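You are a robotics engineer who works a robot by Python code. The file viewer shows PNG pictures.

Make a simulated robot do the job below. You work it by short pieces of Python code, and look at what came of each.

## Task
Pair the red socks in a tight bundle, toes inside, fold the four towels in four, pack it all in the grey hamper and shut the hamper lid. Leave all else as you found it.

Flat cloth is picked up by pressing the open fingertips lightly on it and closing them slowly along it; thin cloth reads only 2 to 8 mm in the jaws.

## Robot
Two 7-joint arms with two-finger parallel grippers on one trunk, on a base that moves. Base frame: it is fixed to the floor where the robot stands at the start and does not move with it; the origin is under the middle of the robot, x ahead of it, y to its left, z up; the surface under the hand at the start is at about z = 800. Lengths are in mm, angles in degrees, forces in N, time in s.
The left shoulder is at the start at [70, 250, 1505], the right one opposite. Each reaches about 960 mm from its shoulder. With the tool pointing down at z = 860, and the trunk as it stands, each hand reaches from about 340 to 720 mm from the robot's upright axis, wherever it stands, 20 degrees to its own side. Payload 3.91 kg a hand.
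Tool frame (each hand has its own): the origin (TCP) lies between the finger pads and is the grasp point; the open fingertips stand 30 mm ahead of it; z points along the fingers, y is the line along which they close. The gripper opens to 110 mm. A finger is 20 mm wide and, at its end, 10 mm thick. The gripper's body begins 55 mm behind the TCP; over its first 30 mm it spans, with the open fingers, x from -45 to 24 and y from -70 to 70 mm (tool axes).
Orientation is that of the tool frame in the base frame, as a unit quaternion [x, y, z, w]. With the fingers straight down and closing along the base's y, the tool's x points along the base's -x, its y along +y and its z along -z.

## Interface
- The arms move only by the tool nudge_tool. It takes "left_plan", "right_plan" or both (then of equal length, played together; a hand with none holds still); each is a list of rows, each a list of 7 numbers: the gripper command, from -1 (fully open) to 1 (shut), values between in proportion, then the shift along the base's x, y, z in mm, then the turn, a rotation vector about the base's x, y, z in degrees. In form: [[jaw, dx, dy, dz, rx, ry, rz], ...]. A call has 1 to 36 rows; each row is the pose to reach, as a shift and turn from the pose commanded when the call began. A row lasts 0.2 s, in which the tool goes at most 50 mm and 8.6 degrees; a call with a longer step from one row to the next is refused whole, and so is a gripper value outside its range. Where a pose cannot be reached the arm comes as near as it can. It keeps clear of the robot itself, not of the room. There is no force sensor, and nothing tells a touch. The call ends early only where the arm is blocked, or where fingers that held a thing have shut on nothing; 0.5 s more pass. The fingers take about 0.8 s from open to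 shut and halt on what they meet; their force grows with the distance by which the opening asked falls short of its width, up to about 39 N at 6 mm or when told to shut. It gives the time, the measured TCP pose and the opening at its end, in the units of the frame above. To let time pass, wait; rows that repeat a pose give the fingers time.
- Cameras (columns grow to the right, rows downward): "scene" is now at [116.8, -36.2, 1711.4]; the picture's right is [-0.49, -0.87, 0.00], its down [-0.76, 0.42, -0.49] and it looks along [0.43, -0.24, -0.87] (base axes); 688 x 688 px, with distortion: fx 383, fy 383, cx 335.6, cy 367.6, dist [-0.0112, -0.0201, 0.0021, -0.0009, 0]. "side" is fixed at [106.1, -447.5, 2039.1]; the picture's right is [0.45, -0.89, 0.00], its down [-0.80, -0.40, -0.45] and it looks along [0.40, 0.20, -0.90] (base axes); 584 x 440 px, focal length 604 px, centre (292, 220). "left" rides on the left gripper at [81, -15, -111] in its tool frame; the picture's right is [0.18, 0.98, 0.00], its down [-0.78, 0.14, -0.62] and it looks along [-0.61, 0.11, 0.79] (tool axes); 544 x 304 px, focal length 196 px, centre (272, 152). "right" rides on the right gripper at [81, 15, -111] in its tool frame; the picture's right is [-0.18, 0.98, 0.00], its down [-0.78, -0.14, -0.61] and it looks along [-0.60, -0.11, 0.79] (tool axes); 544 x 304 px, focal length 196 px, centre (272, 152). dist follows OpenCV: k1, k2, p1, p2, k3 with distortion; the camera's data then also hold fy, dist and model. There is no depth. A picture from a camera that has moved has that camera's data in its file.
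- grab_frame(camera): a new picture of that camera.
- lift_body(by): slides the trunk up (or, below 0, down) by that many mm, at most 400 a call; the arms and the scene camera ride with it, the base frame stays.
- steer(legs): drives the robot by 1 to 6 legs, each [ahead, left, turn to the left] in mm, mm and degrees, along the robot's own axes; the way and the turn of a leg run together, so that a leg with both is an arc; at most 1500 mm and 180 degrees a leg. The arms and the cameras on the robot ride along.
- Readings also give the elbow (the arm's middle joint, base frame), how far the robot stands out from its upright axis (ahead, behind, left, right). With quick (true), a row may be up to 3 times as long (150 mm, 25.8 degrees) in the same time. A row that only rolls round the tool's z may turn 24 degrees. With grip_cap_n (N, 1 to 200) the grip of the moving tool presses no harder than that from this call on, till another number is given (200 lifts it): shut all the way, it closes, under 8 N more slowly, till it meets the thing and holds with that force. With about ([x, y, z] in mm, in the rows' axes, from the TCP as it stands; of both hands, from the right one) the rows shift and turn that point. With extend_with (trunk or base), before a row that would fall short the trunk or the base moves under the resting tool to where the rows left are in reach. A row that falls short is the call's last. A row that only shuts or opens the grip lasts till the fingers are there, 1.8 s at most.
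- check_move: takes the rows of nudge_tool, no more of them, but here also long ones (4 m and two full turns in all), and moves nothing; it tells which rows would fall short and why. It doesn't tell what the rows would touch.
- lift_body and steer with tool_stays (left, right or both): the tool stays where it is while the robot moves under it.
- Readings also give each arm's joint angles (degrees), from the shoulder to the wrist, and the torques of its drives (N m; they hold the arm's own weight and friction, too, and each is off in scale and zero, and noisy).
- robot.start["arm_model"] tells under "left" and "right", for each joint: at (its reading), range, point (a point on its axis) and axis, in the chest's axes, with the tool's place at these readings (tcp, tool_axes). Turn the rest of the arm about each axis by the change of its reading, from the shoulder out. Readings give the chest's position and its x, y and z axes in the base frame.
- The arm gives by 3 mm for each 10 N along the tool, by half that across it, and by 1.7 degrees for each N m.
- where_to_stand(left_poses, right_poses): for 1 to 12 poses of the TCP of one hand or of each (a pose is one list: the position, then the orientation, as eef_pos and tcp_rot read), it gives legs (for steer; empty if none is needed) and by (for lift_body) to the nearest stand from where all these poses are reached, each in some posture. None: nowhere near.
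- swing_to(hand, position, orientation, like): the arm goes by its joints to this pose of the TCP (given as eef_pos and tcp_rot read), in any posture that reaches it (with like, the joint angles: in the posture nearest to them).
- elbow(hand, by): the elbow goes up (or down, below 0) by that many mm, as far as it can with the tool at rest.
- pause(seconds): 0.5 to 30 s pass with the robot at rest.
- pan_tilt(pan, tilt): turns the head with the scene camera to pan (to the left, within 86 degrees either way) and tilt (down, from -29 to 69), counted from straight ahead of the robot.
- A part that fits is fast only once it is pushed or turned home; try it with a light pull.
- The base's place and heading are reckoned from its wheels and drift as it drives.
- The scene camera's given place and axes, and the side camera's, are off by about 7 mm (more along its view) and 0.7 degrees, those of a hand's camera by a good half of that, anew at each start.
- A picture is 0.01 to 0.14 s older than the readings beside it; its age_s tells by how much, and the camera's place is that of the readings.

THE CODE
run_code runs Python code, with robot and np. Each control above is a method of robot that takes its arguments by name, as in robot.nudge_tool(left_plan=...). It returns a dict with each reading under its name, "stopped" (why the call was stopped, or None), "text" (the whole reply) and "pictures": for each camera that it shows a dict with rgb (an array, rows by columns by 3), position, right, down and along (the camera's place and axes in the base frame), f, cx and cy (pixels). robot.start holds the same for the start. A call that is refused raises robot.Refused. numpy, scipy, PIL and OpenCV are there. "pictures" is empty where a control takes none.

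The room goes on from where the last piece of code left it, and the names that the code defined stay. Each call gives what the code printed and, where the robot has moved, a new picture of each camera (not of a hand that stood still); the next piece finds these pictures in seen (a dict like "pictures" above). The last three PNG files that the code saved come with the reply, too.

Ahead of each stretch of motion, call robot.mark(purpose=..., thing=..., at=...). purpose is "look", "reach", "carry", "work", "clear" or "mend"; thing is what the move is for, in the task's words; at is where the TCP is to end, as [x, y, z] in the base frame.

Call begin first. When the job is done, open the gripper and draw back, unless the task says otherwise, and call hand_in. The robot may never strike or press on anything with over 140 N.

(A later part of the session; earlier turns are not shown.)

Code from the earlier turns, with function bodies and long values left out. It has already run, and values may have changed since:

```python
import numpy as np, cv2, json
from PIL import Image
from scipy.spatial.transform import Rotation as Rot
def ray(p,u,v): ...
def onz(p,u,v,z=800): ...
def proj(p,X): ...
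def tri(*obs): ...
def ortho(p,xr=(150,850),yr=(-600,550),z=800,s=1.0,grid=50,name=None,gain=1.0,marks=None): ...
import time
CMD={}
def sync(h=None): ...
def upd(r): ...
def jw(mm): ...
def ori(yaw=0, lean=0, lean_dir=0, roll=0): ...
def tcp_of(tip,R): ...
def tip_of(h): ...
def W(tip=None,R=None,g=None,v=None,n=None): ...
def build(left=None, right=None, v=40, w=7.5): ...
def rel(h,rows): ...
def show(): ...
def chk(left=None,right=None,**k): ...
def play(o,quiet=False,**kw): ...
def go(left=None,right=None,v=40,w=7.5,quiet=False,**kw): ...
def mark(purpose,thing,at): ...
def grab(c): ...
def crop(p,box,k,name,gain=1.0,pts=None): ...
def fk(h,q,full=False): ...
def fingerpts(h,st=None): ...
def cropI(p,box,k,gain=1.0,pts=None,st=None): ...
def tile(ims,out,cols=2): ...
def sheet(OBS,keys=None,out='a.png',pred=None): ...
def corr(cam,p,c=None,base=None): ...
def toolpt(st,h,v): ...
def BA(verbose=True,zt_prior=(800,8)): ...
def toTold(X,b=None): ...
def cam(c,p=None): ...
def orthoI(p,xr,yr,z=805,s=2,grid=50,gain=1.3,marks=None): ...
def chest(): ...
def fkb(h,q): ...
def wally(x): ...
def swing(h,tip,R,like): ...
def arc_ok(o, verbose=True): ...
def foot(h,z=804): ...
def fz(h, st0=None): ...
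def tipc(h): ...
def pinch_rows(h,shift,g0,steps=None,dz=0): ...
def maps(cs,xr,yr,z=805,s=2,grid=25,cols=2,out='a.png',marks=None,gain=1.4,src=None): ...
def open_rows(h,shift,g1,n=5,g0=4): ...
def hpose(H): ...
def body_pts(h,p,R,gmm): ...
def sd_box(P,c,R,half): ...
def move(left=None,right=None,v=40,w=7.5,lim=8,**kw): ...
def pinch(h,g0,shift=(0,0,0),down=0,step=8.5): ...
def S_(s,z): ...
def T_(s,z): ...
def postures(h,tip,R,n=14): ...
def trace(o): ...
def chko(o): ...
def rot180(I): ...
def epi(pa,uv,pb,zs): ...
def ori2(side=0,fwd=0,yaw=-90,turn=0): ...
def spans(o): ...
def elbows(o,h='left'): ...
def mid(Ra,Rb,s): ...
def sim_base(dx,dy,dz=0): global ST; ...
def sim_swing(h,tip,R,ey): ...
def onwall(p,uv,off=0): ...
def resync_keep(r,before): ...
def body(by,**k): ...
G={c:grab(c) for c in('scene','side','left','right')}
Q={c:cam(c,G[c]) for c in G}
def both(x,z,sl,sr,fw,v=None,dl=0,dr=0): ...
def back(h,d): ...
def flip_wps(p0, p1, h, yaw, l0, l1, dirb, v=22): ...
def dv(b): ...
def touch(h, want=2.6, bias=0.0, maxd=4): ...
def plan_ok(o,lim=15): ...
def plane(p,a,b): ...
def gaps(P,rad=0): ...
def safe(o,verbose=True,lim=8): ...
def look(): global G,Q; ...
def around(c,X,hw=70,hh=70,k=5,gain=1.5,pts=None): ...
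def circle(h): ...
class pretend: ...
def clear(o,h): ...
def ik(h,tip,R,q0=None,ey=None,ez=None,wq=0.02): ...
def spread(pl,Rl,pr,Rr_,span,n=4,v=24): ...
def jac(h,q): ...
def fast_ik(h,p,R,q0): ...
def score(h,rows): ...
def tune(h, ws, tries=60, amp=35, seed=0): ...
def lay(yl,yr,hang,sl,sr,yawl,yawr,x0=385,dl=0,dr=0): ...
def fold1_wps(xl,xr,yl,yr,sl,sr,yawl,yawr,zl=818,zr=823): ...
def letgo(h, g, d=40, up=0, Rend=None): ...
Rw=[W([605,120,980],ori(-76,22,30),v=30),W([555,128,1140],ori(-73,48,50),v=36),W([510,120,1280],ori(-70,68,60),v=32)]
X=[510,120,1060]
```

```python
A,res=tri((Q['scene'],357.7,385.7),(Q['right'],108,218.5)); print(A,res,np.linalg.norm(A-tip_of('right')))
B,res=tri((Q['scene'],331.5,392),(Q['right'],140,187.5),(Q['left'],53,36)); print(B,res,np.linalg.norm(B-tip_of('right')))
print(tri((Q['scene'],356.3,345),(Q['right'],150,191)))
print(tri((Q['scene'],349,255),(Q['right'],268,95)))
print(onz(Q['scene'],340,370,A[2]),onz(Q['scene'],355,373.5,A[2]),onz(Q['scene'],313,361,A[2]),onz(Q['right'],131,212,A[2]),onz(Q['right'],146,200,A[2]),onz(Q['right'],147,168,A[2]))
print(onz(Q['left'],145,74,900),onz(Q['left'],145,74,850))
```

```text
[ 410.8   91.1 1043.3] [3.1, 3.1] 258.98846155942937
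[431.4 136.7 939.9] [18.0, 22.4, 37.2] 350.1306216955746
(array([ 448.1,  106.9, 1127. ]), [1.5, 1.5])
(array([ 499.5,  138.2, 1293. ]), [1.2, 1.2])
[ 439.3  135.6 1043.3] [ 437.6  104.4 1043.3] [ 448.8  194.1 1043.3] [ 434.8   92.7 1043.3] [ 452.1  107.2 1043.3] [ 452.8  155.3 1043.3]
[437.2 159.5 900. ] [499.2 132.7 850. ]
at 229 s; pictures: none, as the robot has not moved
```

```python
def Rz(a): return Rot.from_euler('z',a,degrees=True)
turn=-35; P0=tipc('right'); P1=np.array([535,130,1280.]); A1=P1+Rz(turn).apply(A-P0); print(A1)
bb=-20; Rl=ori(bb,86,bb); tp=A1-55*dv(bb)+[0,0,8]
Rw=[W(P0+(P1-P0)*s,Rz(turn*s)*CMD['right'][1]) for s in(1/3,2/3,1)]
L2=[W(tipc('left')+(tp-tipc('left'))*s+[-15*np.sin(np.pi*s),0,0],mid(CMD['left'][1],Rl,s),g=45) for s in(1/3,2/3,1)]
safe(build(L2,Rw))
Lw=tune('left',L2,amp=18); o=build(Lw,Rw); plan_ok(o,8)
```

```text
[ 437.2  163.2 1043.3]
left 10 rows; elbow end [-166.6  382.6 1110.5] y range 378.0 399.0 ik err 0.0 q4 109.0 119.0 q6 -74.0 q7 28.0 34.0 {}
right 10 rows; elbow end [ 105.8  -74.3 1110.1] y range -107.0 -74.0 ik err 0.0 q4 120.0 122.0 q6 -79.0 q7 100.0 130.0 {}
left bend [0. 0. 0.] {'cl': np.float64(107.86256795096816), 'err': np.float64(0.008863613289793447), 'sw': np.float64(8.092489726693314), 'jm': np.float64(8.512295723865233), 'el': array([-167.,  383., 1111.]), 'q': array([-19.,  14., -25., 109., -24.,  -0.,  28.])}
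left 10 rows; elbow end [-166.6  382.6 1110.5] y range 378.0 399.0 ik err 0.0 q4 109.0 119.0 q6 -74.0 q7 28.0 34.0 {}
right 10 rows; elbow end [ 105.8  -74.3 1110.1] y range -107.0 -74.0 ik err 0.0 q4 120.0 122.0 q6 -79.0 q7 100.0 130.0 {}
check: every row is in reach
at 233 s; pictures: scene, side
```

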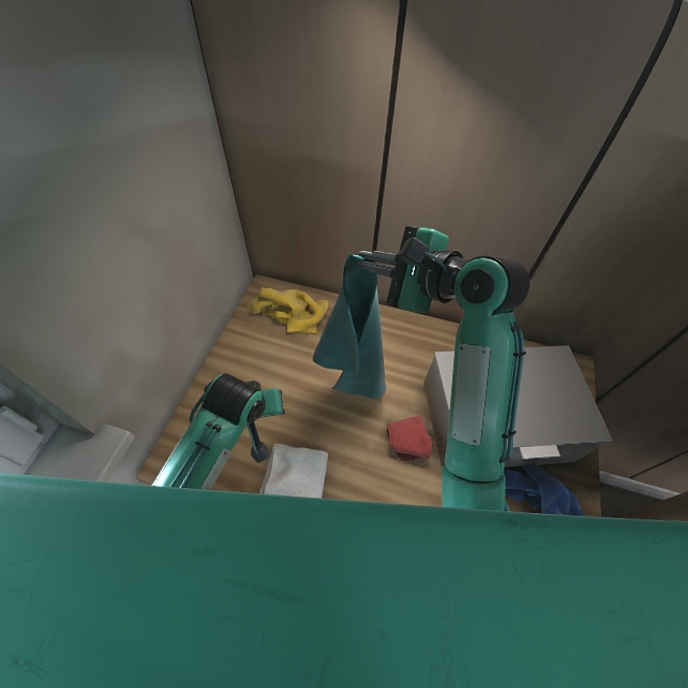

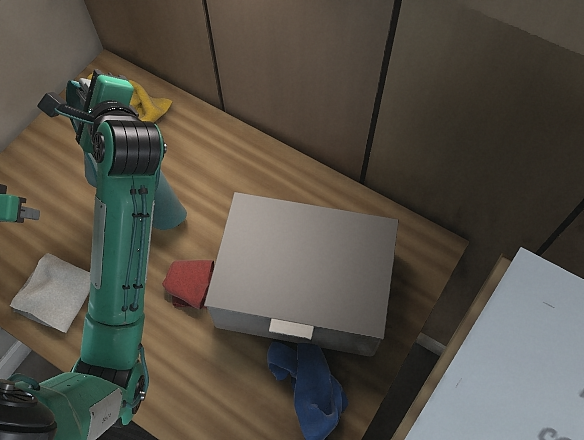

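```python
Rl=ori(bb,70,bb); ax=Rl.apply([0,0,1]); up=Rl.apply([-1,0,0]); tp=A1-50*ax+11*up; print(tp,up)
Lw=[W(tipc('left')+(tp-tipc('left'))*s+[-12*np.sin(np.pi*s),0,0],mid(CMD['left'][1],Rl,s),g=45) for s in(1/3,2/3,1)]
o=build(Lw,Rw,w=6)
if plan_ok(o,8):
    mark('reach','teal towel',tcp_of(A1+24*ax+11*up,Rl)); play(o); time.sleep(3)
    look(); tile([around('scene',A1,60,60,6,1.8),around('left',A1,80,70,5,2.0),around('right',A1,60,60,6,1.6),around('side',A1,60,60,6,1.6)],'a.png')
```

```text
[ 396.5  178.  1070.7] [ 0.3 -0.1  0.9]
left 11 rows; elbow end [-114.4  438.1 1112.1] y range 377.0 438.0 ik err 0.0 q4 114.0 121.0 q6 -77.0 q7 23.0 34.0 {}
right 11 rows; elbow end [ 105.9  -74.4 1110.1] y range -108.0 -74.0 ik err 0.0 q4 120.0 122.0 q6 -79.0 q7 100.0 130.0 {}
check: every row is in reach
rows 11 t 238.8 wall 4
left tip [ 397.7  178.7 1071.1] err [1.1 0.6 0.4] w 46.2 elb [-116.9, 433.9, 1114.0] q [-10.8, 21.3, -33.2, 119.5, -9.6, -30.3, 22.1]
right tip [ 536.2  130.3 1280.3] err [1.2 0.5 0.5] w 3.7 elb [126.0, -103.9, 1108.1] q [13.8, -8.6, -25.7, 120.9, -10.7, -69.6, 135.7]
at 242 s; pictures: scene, right, left, side, a.png
```

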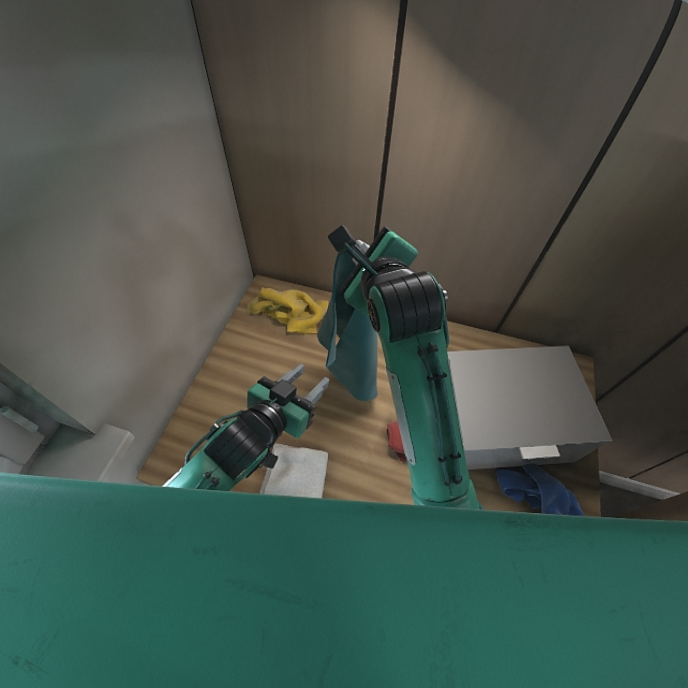

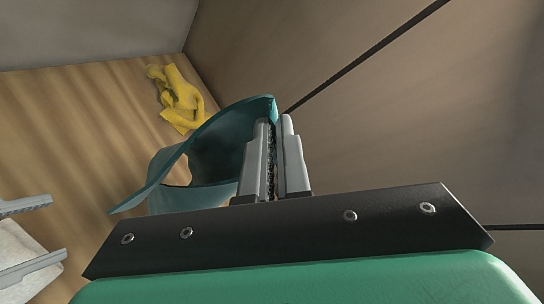

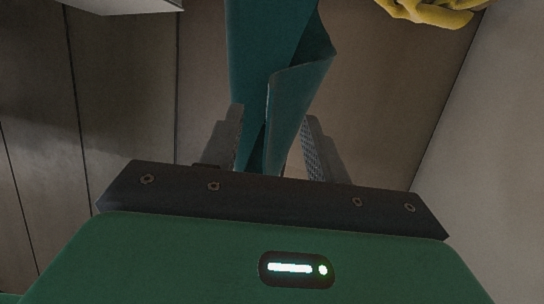

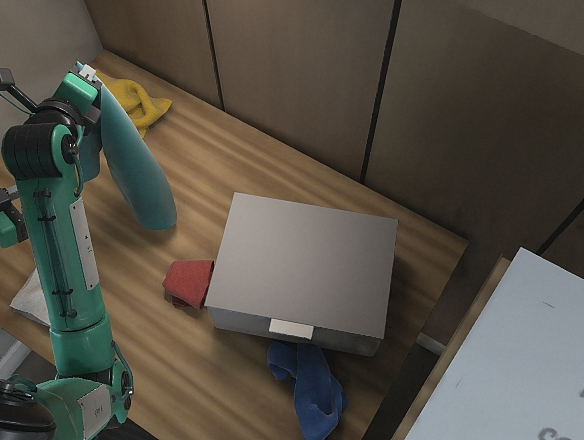

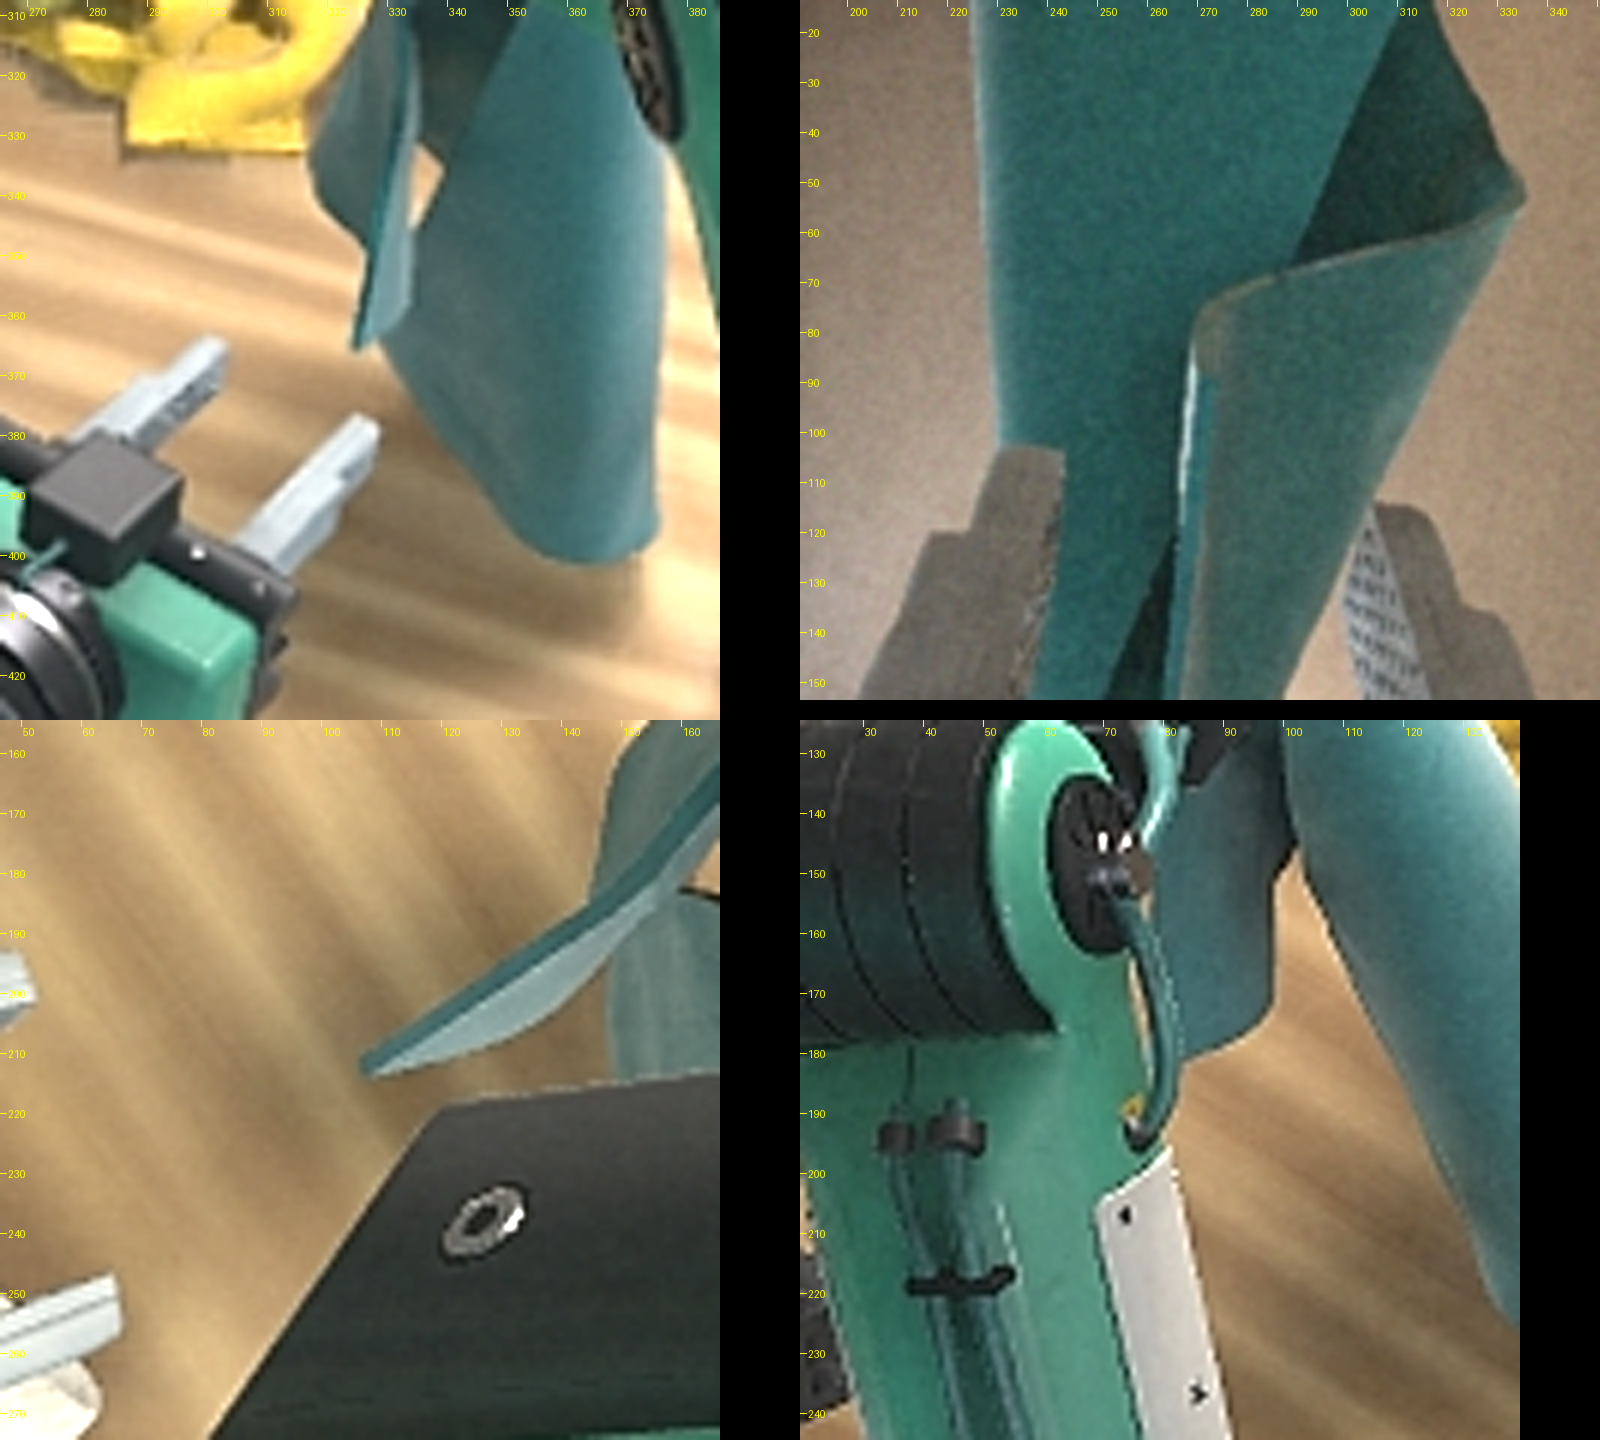

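```python
A2,res=tri((Q['scene'],325,365.5),(Q['right'],107,212.5),(Q['left'],271.5,89)); print(A2,res,np.linalg.norm(A2-tip_of('right')))
A3,_=tri((Q['scene'],325,365.5),(Q['left'],271.5,89)); print(A3,_)
if max(res)<6:
    tg=A3+24*ax+11*up
    mark('reach','teal towel',tcp_of(tg,Rl))
    move(left=[W(tg-20*ax,g=36,v=18),W(tg,g=28,v=12),W(g=0,n=3)])
    look(); tile([around('scene',A1,60,60,6,1.8),around('left',A3,80,70,5,2.0),around('right',A1,60,60,6,1.6)],'a.png',3)
```

```text
[ 438.8  165.6 1048.9] [2.1, 0.9, 2.5] 253.53961709506075
[ 439.7  165.2 1048.6] [2.3, 2.3]
left 8 rows; elbow end [ -50.9  409.8 1098.5] y range 410.0 429.0 ik err 0.0 q4 108.0 116.0 q6 -30.0 q7 21.0 22.0 {}
rows 8 t 245.1 wall 3
left tip [ 465.8  156.8 1050.9] err [1.4 0.6 0.1] w 0.0 elb [-53.1, 408.0, 1099.0] q [-1.6, 16.2, -35.1, 108.3, -7.6, -29.0, 21.3]
right tip [ 535.9  130.4 1280.6] err [0.9 0.5 0.8] w 3.7 elb [126.0, -102.9, 1107.9] q [13.7, -8.7, -25.7, 121.0, -10.7, -69.7, 135.7]
at 245 s; pictures: scene, left, side
```

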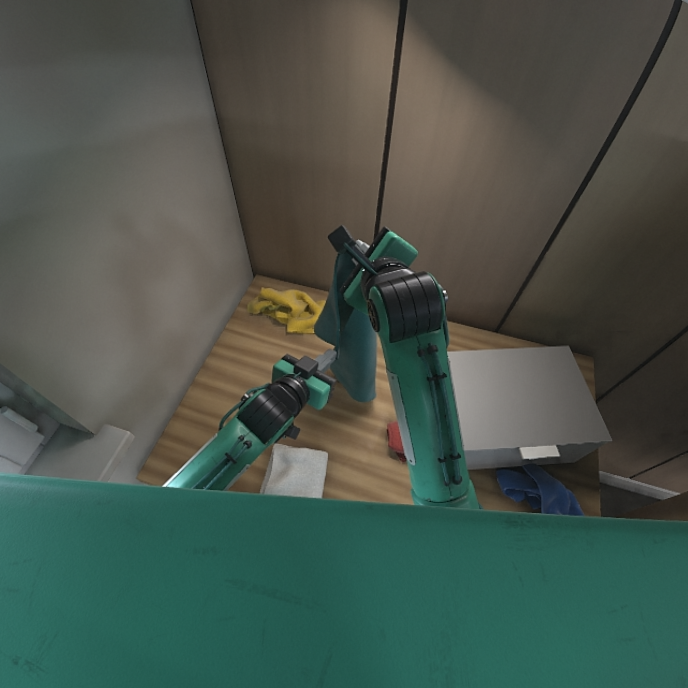

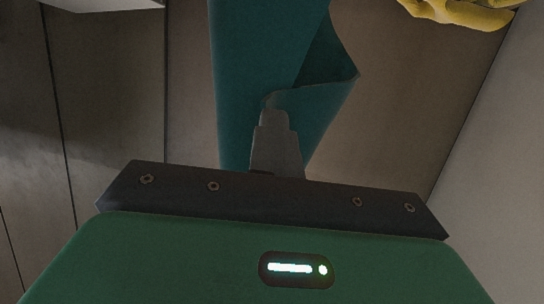

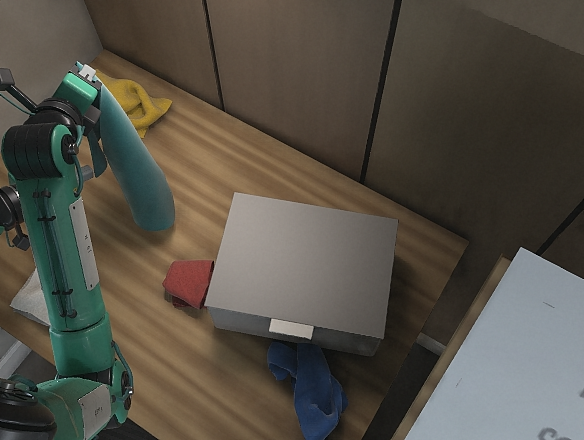

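```python
look(); tile([around('scene',A3,40,40,10,1.8),cropI(G['left'],(220,60,340,180),6.5,2.5),cropI(G['right'],(70,150,190,270),6.5,1.6),around('side',A3,40,40,10,1.6)],'c.png',2)
print(robot.pause(seconds=0.5)['left_gripper_width'])
```

```text
0.0
at 246 s; pictures: scene, side, c.png
```

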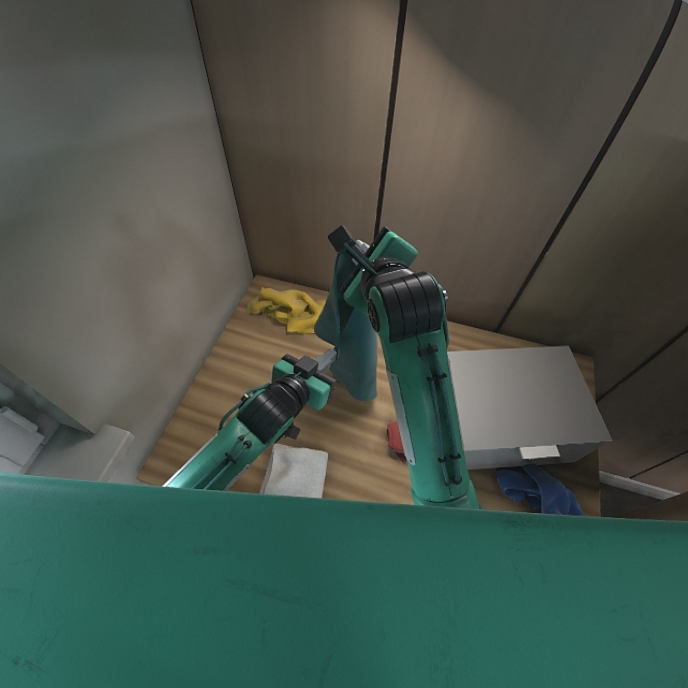

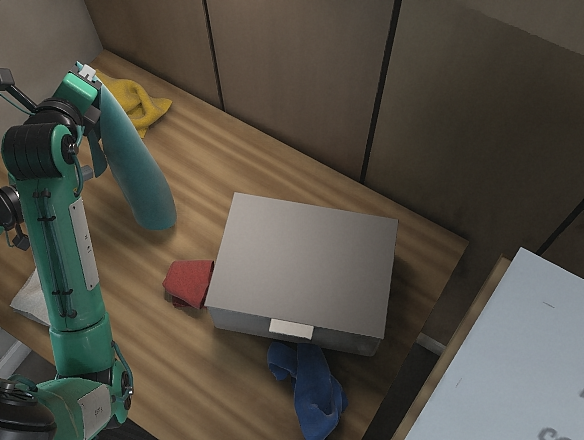

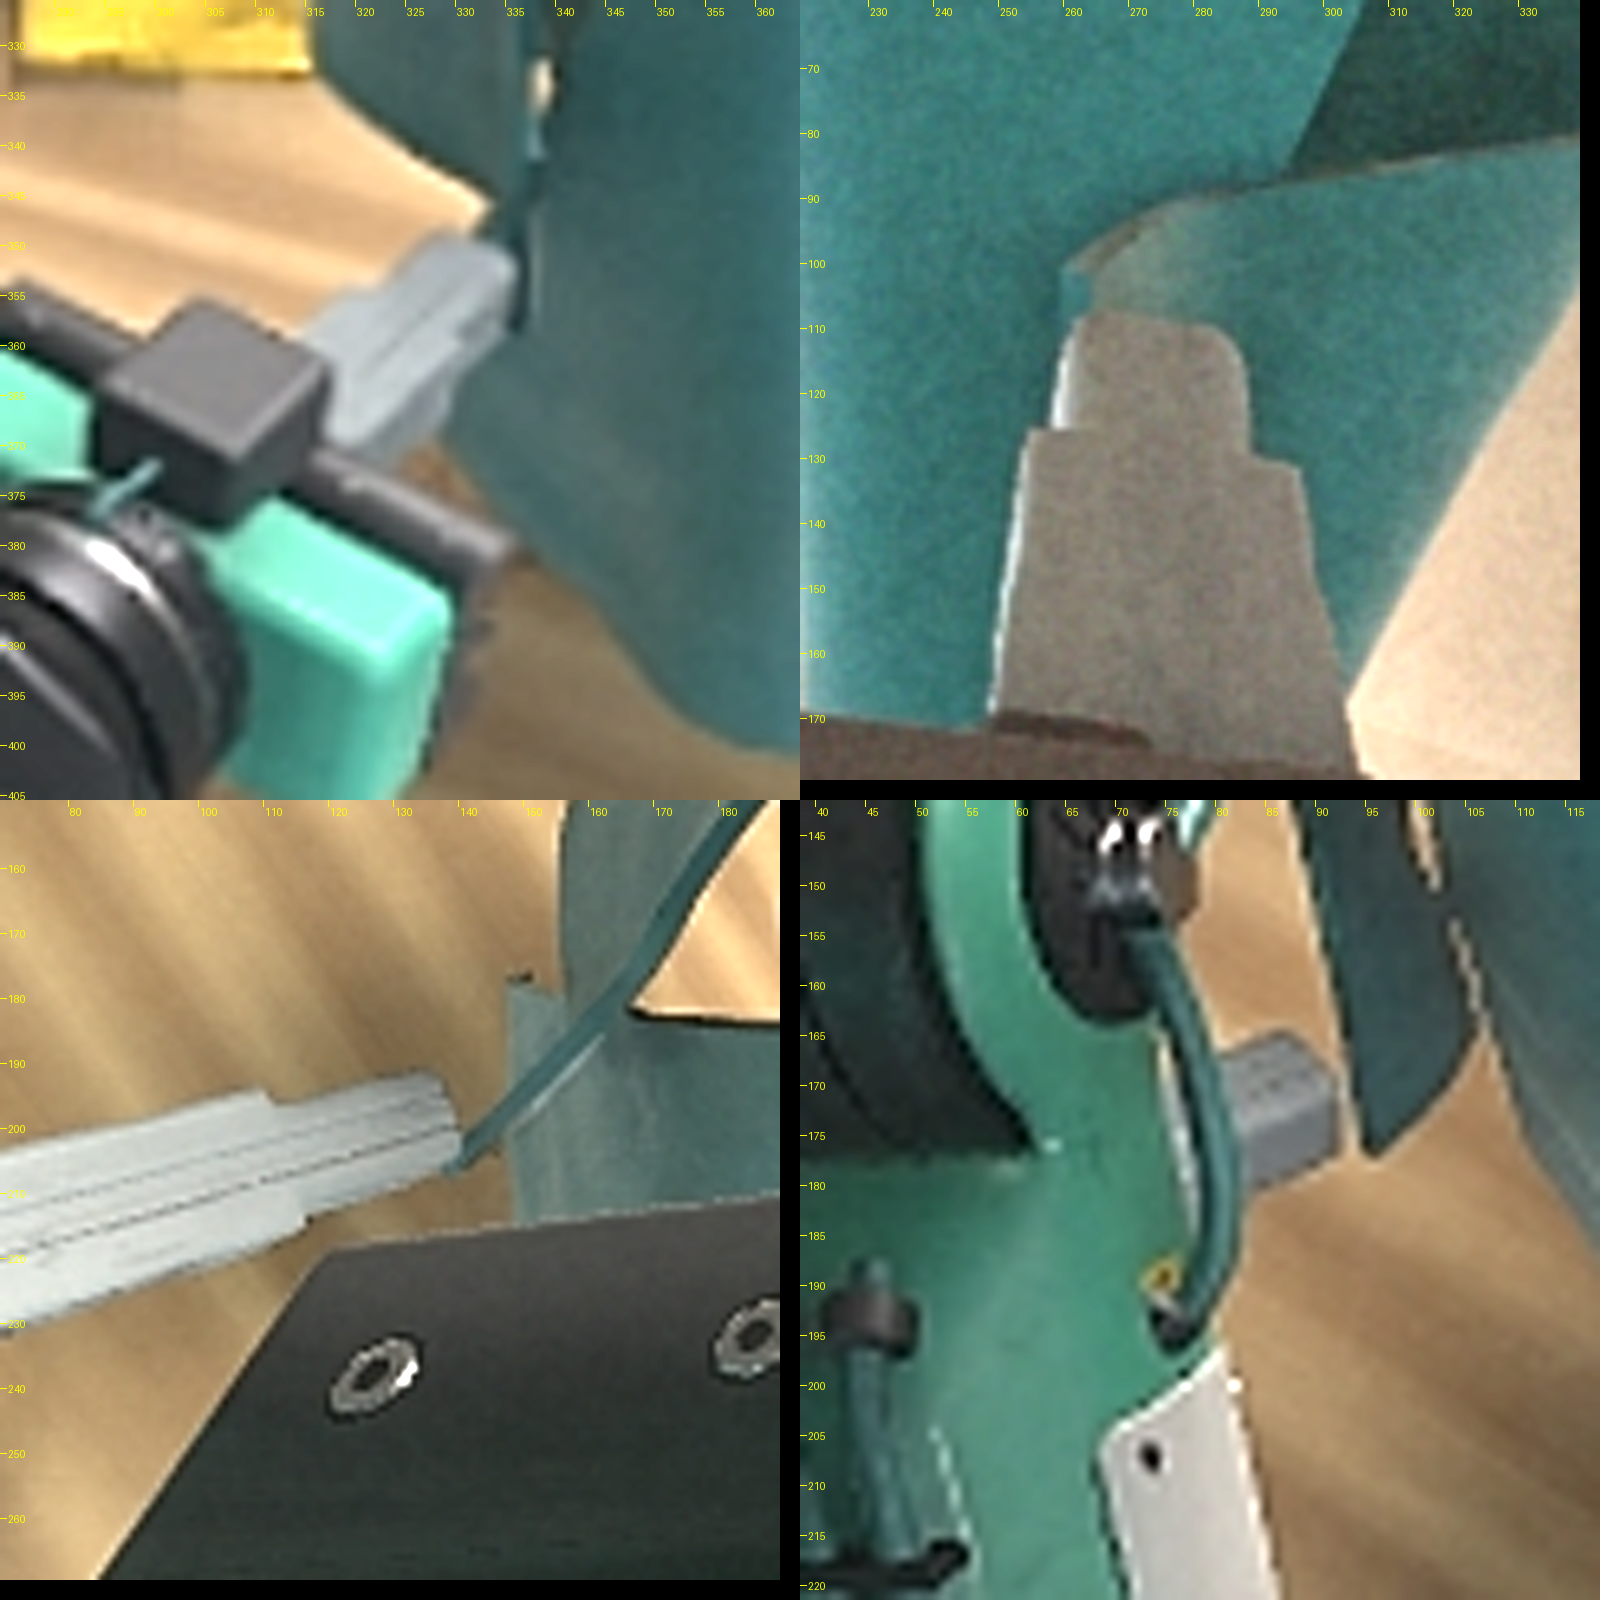

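```python
Ac,res=tri((Q['scene'],336.5,358.5),(Q['right'],139,205.5),(Q['left'],262,101.5),(Q['side'],95.5,177)); print(Ac,res,tip_of('left').round())
# lower edge: left camera against the scene camera's outline
def curve(p,uvs,q,poly):
    poly=np.array(poly,float); S=np.concatenate([np.linspace(a,b,20) for a,b in zip(poly,poly[1:])]); out=[]
    for uv in uvs:
        best=min((tri((p,*uv),(q,*s)) for s in S),key=lambda t:max(t[1])); out.append(best); print(uv,best)
curve(Q['left'],[(268,95),(275,91),(294,88),(320,83),(345,79)],Q['scene'],[(336.5,358.5),(338.5,352),(333,346),(324,340),(316,333),(316,325)])
curve(Q['side'],[(100,173.5),(104,169),(106.5,164)],Q['left'],[(262,101.5),(268,95),(275,91),(294,88),(320,83)])
curve(Q['right'],[(150,195),(160,184),(170,172)],Q['scene'],[(336.5,358.5),(337,345),(337,327),(336,310)])
```

```text
[ 467.4  149.4 1039.7] [0.7, 2.7, 3.1, 2.3] [ 466.  157. 1051.]
(268, 95) (array([ 472. ,  149.4, 1033.2]), [0.3, 0.3])
(275, 91) (array([ 490. ,  149.5, 1029.1]), [0.0, 0.0])
(294, 88) (array([ 506.9,  163.2, 1023.5]), [0.2, 0.2])
(320, 83) (array([ 523.9,  184.6, 1014.2]), [0.3, 0.3])
(345, 79) (array([ 544.7,  208.2, 1005.1]), [0.0, 0.0])
(100, 173.5) (array([ 480.2,  154.7, 1028.3]), [0.0, 0.0])
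(104, 169) (array([ 492.4,  154.2, 1027.4]), [0.0, 0.0])
(106.5, 164) (array([ 504.9,  157.8, 1025.2]), [0.1, 0.1])
(150, 195) (array([ 474.7,  150.3, 1116.8]), [0.0, 0.0])
(160, 184) (array([ 486.3,  153.3, 1133. ]), [0.0, 0.0])
(170, 172) (array([ 497.6,  157. , 1150.4]), [0.0, 0.0])
at 246 s; pictures: none, as the robot has not moved
```

```python
bb=-3; Rl=ori(bb,70,bb); ax=Rl.apply([0,0,1]); up=Rl.apply([-1,0,0])
tp=A3-22*ax+11*up+[0,3,0]
mark('mend','teal towel',tcp_of(tp,Rl)); move(left=[W(tp,Rl,g=52,v=14)])
time.sleep(2)
ims=[]
for k in range(6):
    p=grab('right'); ims.append(cropI(p,(70,160,190,240),4,1.4)); time.sleep(0.2)
tile(ims,'c.png',3)
```

```text
left 4 rows; elbow end [-136.4  284.1 1097.3] y range 284.0 380.0 ik err 0.0 q4 110.0 114.0 q6 -33.0 q7 22.0 24.0 {}
rows 4 t 248.0 wall 2
left tip [ 424.1  170.1 1066.6] err [1.3 1.1 0.3] w 52.1 elb [-136.1, 290.0, 1096.0] q [-15.9, 0.5, -26.8, 115.0, -30.3, -33.2, 24.8]
right tip [ 536.   130.  1280.5] err [1.  0.1 0.7] w 3.7 elb [125.9, -103.1, 1108.1] q [13.9, -8.7, -25.7, 120.9, -10.6, -69.8, 135.7]
at 251 s; pictures: scene, left, side, c.png
```

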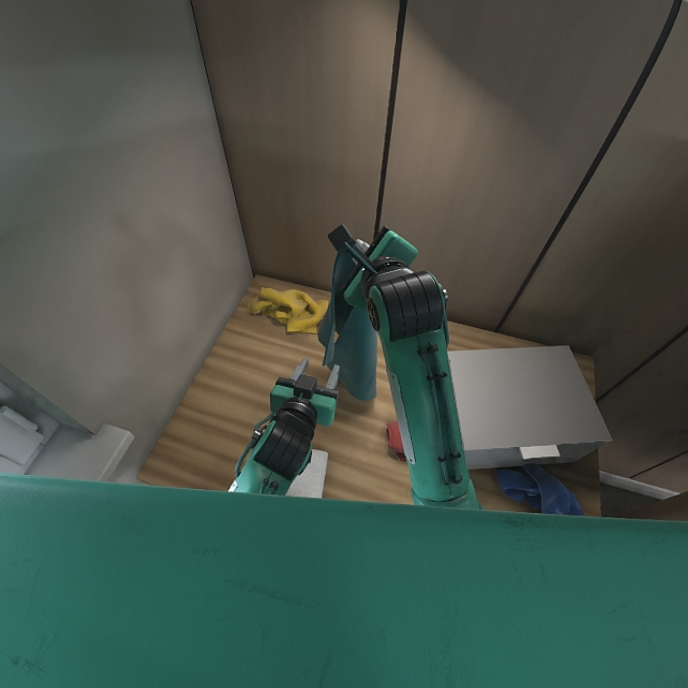

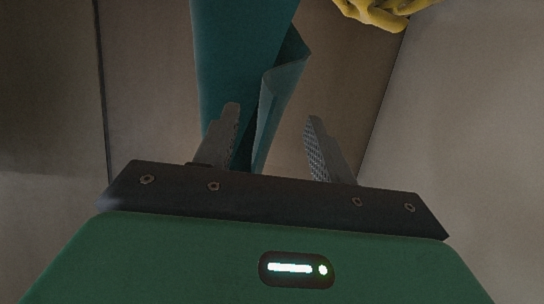

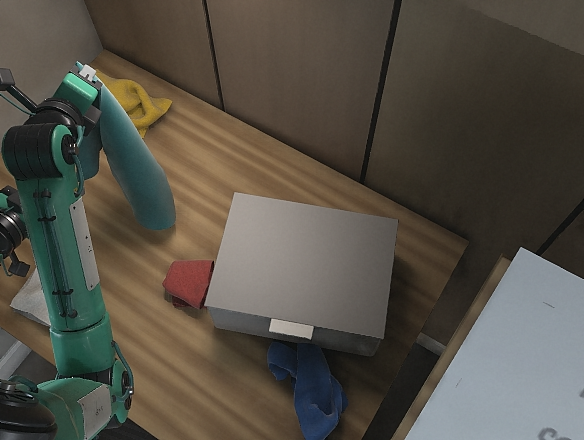

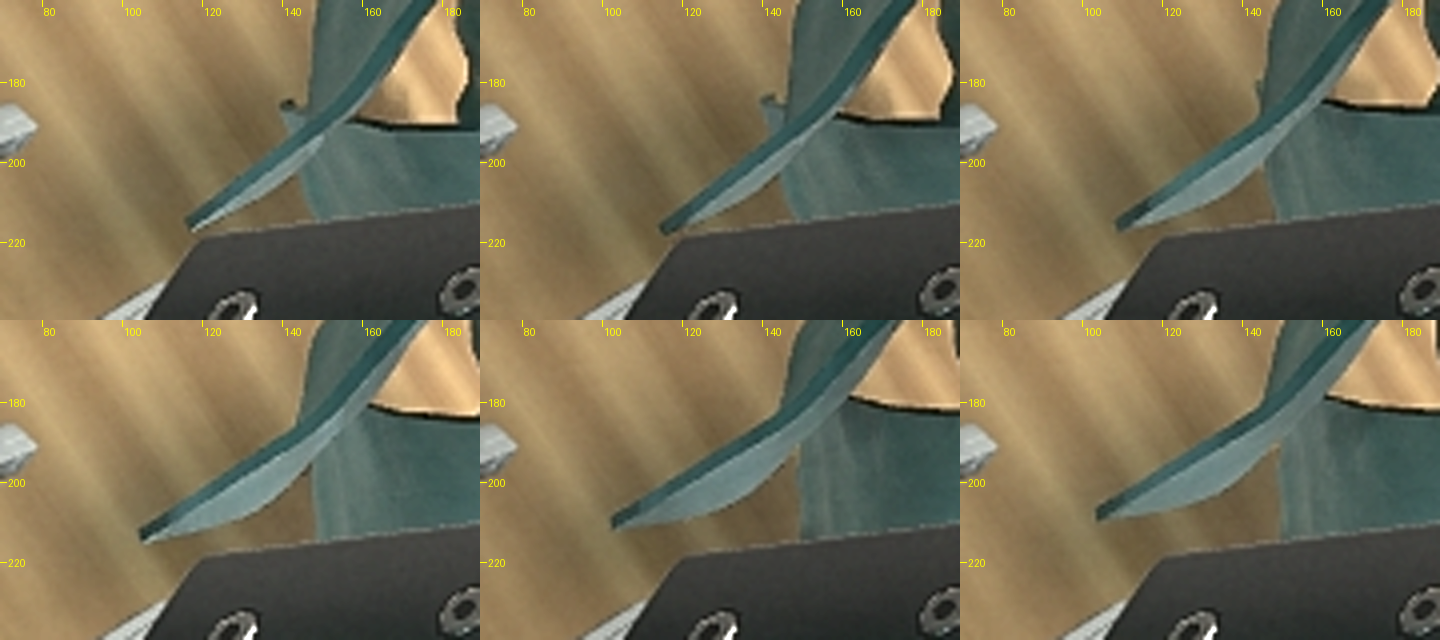

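```python
upd(robot.pause(seconds=5))
ims=[]
for k in range(4):
    p=grab('right'); ims.append(cropI(p,(70,160,190,240),4,1.4)); time.sleep(0.35)
tile(ims,'b.png',4)
look(); tile([around('scene',A3,40,40,8,1.8),cropI(G['left'],(215,40,335,160),5.3,2.2),cropI(G['right'],(70,150,190,270),5.3,1.6)],'c.png',3)
```

```text
at 261 s; pictures: scene, side, b.png, c.png
```

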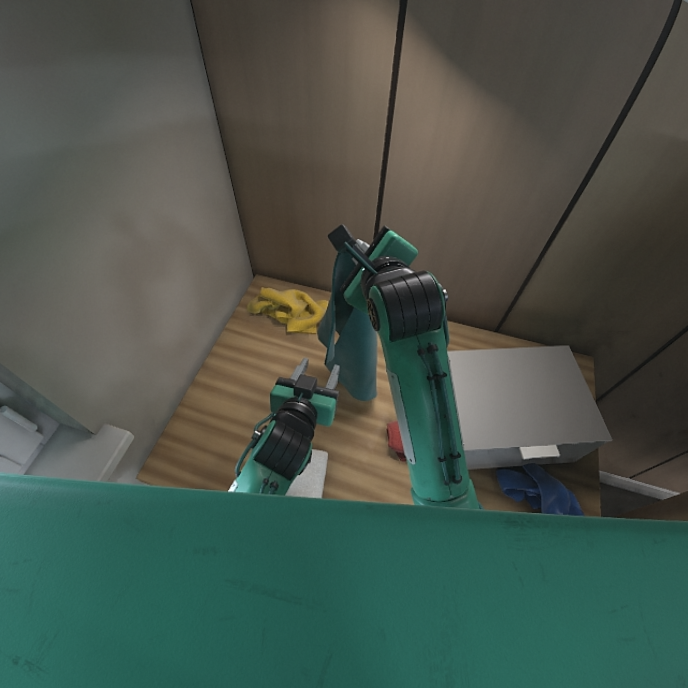

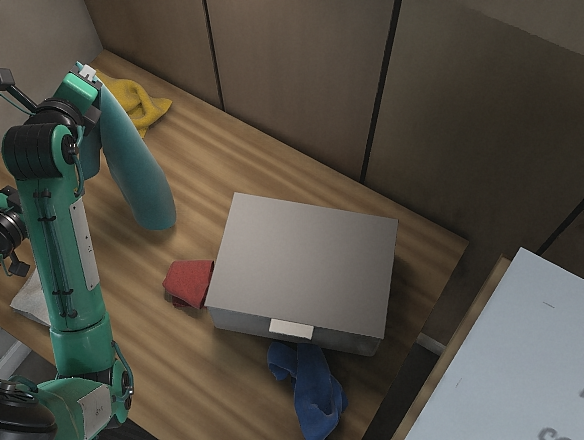

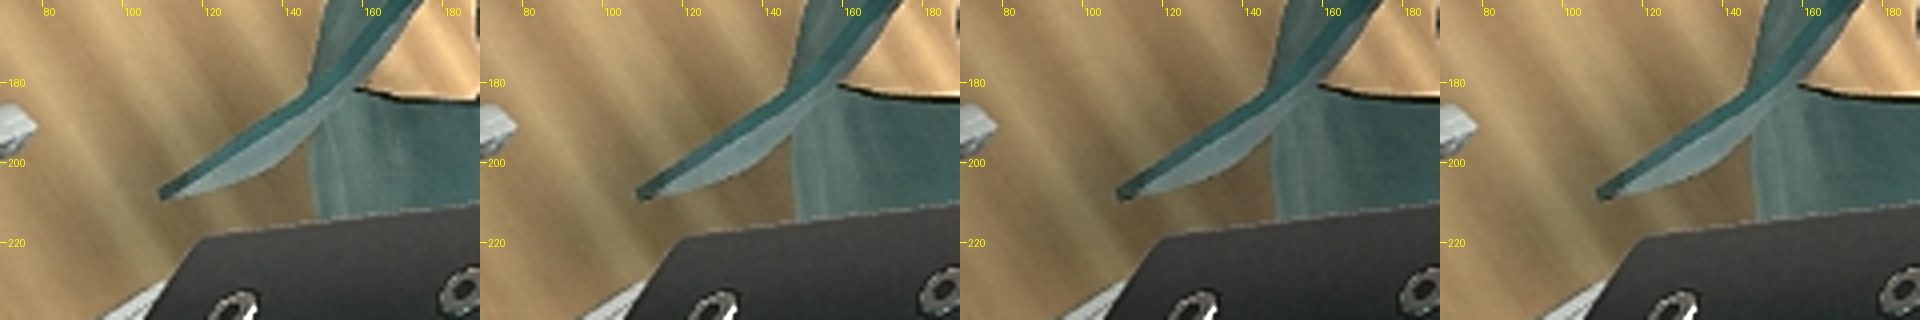

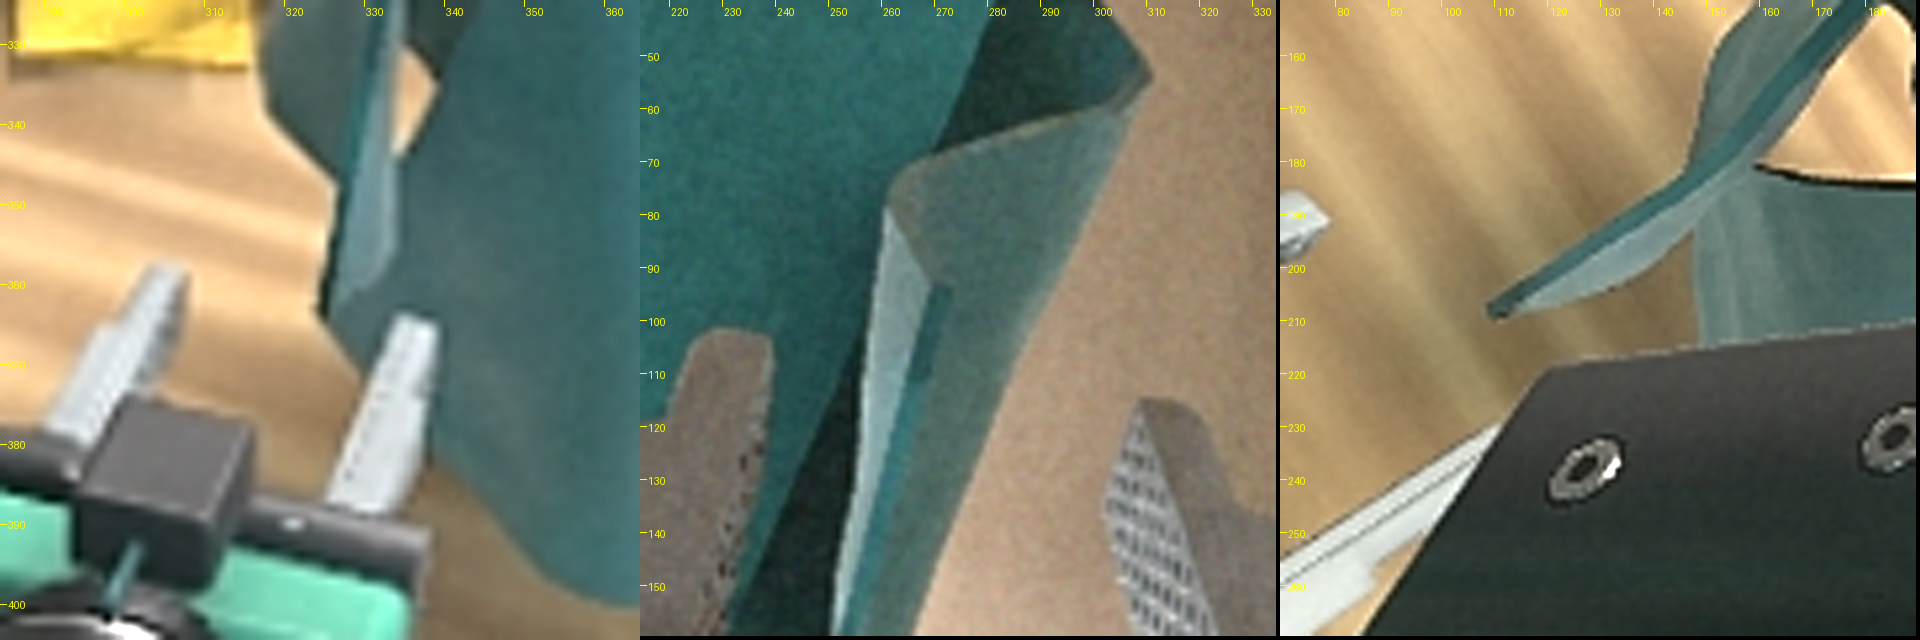

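```python
A3,res=tri((Q['scene'],325,363.5),(Q['right'],109,208),(Q['left'],271,93.5)); print(A3,res)
bb=-10; Rl=ori(bb,70,bb); ax=Rl.apply([0,0,1]); up=Rl.apply([-1,0,0]); lf=Rl.apply([0,1,0])
tg=A3+26*ax+9*up-2*lf
mark('reach','teal towel',tcp_of(tg,Rl)); move(left=[W(tg,Rl,g=46,v=10)])
look(); tile([around('scene',A3,40,40,8,1.8),cropI(G['left'],(215,60,335,180),5.3,2.2),cropI(G['right'],(70,150,190,270),5.3,1.6)],'c.png',3)
```

```text
[ 443.5  167.7 1048.1] [1.2, 2.1, 2.0]
left 6 rows; elbow end [ -75.2  335.1 1086.9] y range 295.0 335.0 ik err 0.0 q4 107.0 113.0 q6 -33.0 q7 24.0 25.0 {}
rows 6 t 262.4 wall 2
left tip [ 471.8  161.6 1047.7] err [1.6 0.8 0.1] w 45.9 elb [-76.1, 336.0, 1088.0] q [-6.4, 6.0, -29.3, 107.4, -19.9, -31.1, 23.5]
right tip [ 536.1  130.2 1280.5] err [1.1 0.3 0.7] w 3.7 elb [125.9, -103.1, 1108.1] q [13.8, -8.7, -25.7, 121.0, -10.7, -69.8, 135.7]
at 263 s; pictures: scene, left, side, c.png
```

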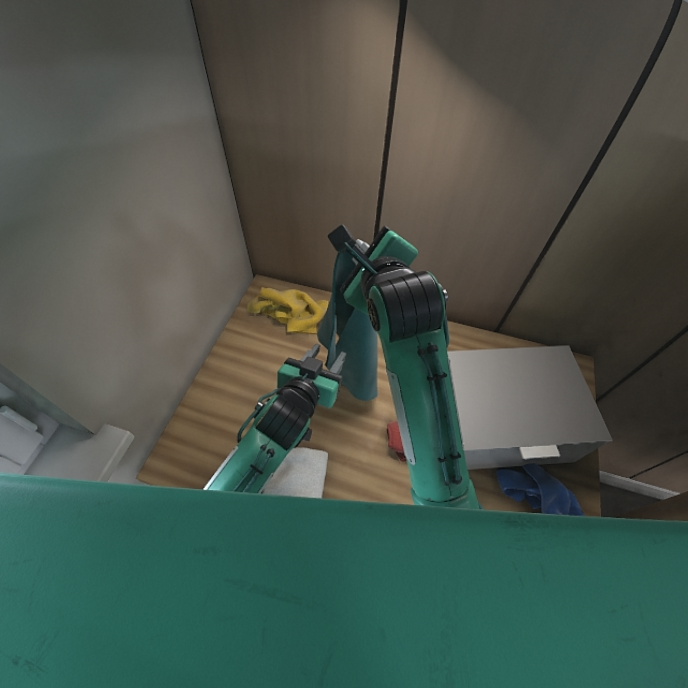

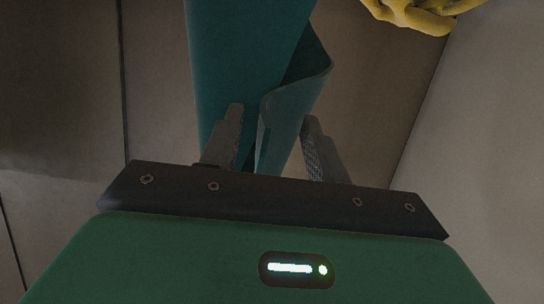

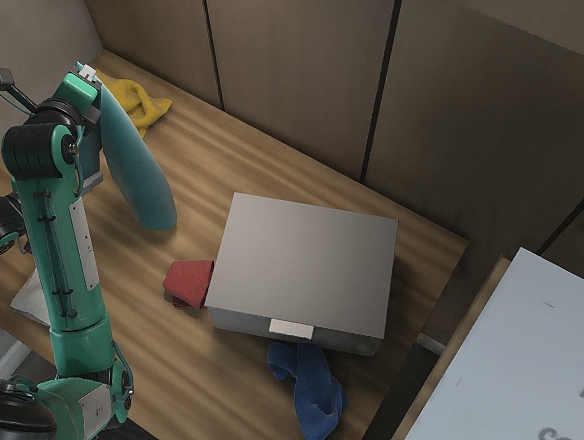

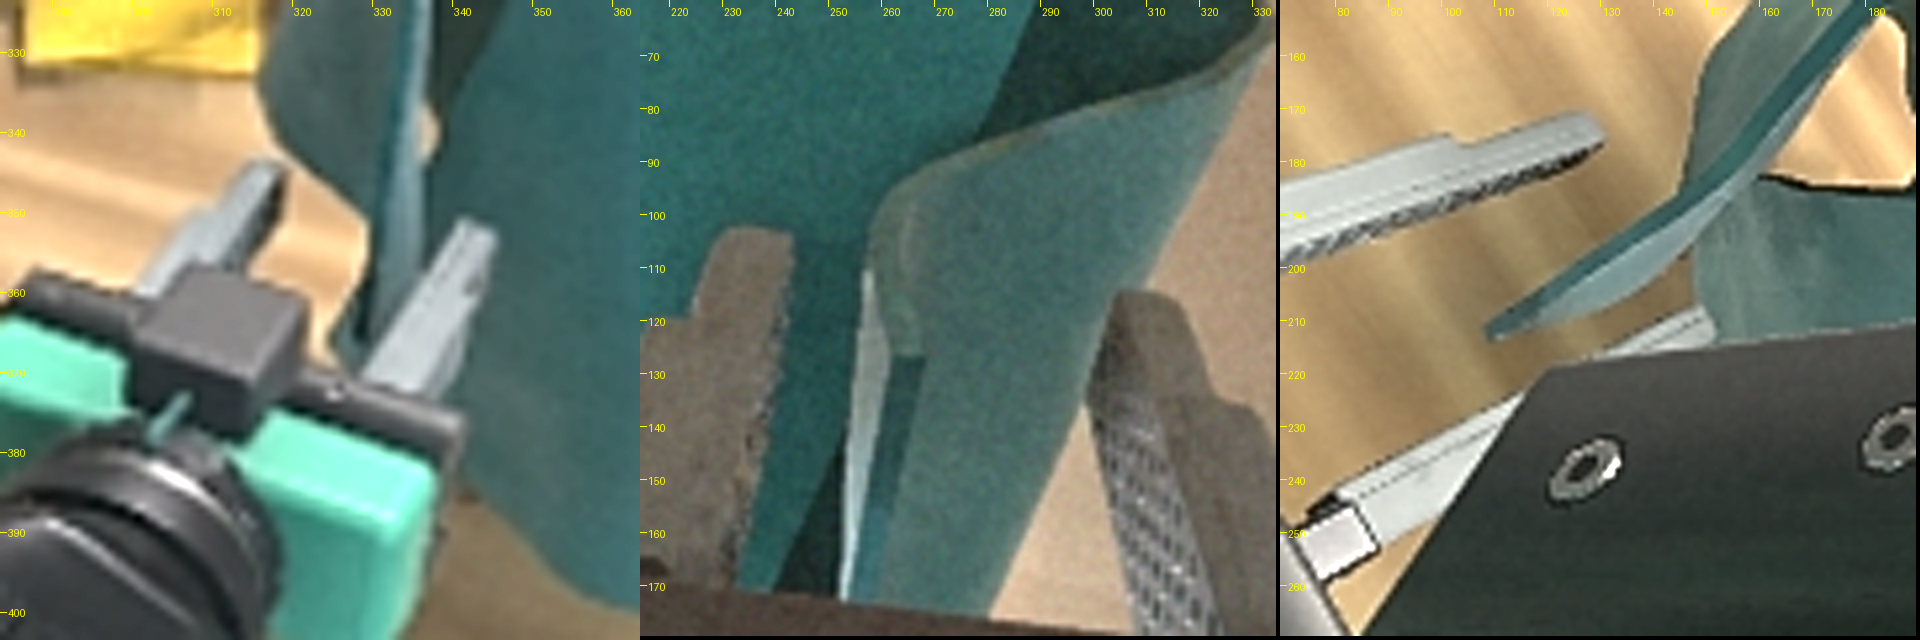

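```python
t=tipc('left')
mark('work','teal towel',tcp_of(t-6*lf,Rl)); move(left=[W(t-6*lf+2*ax,g=22,n=2),W(g=0,n=3)])
look(); tile([around('scene',A3,40,40,8,1.8),cropI(G['left'],(215,60,335,180),5.3,2.2),cropI(G['right'],(70,150,190,270),5.3,1.6)],'c.png',3)
```

```text
left 5 rows; elbow end [ -74.9  327.8 1086.7] y range 328.0 330.0 ik err 0.0 q4 106.0 106.0 q6 -31.0 q7 23.0 23.0 {}
rows 5 t 264.2 wall 2
left tip [ 471.8  155.7 1046.3] err [ 0.7  1.1 -0.7] w 3.1 elb [-76.1, 328.9, 1087.0] q [-6.6, 5.1, -29.4, 106.8, -20.8, -30.6, 23.4]
right tip [ 535.9  130.1 1280.6] err [0.9 0.2 0.8] w 3.7 elb [125.9, -103.1, 1108.1] q [13.8, -8.7, -25.7, 121.0, -10.7, -69.8, 135.7]
at 265 s; pictures: scene, left, side, c.png
```

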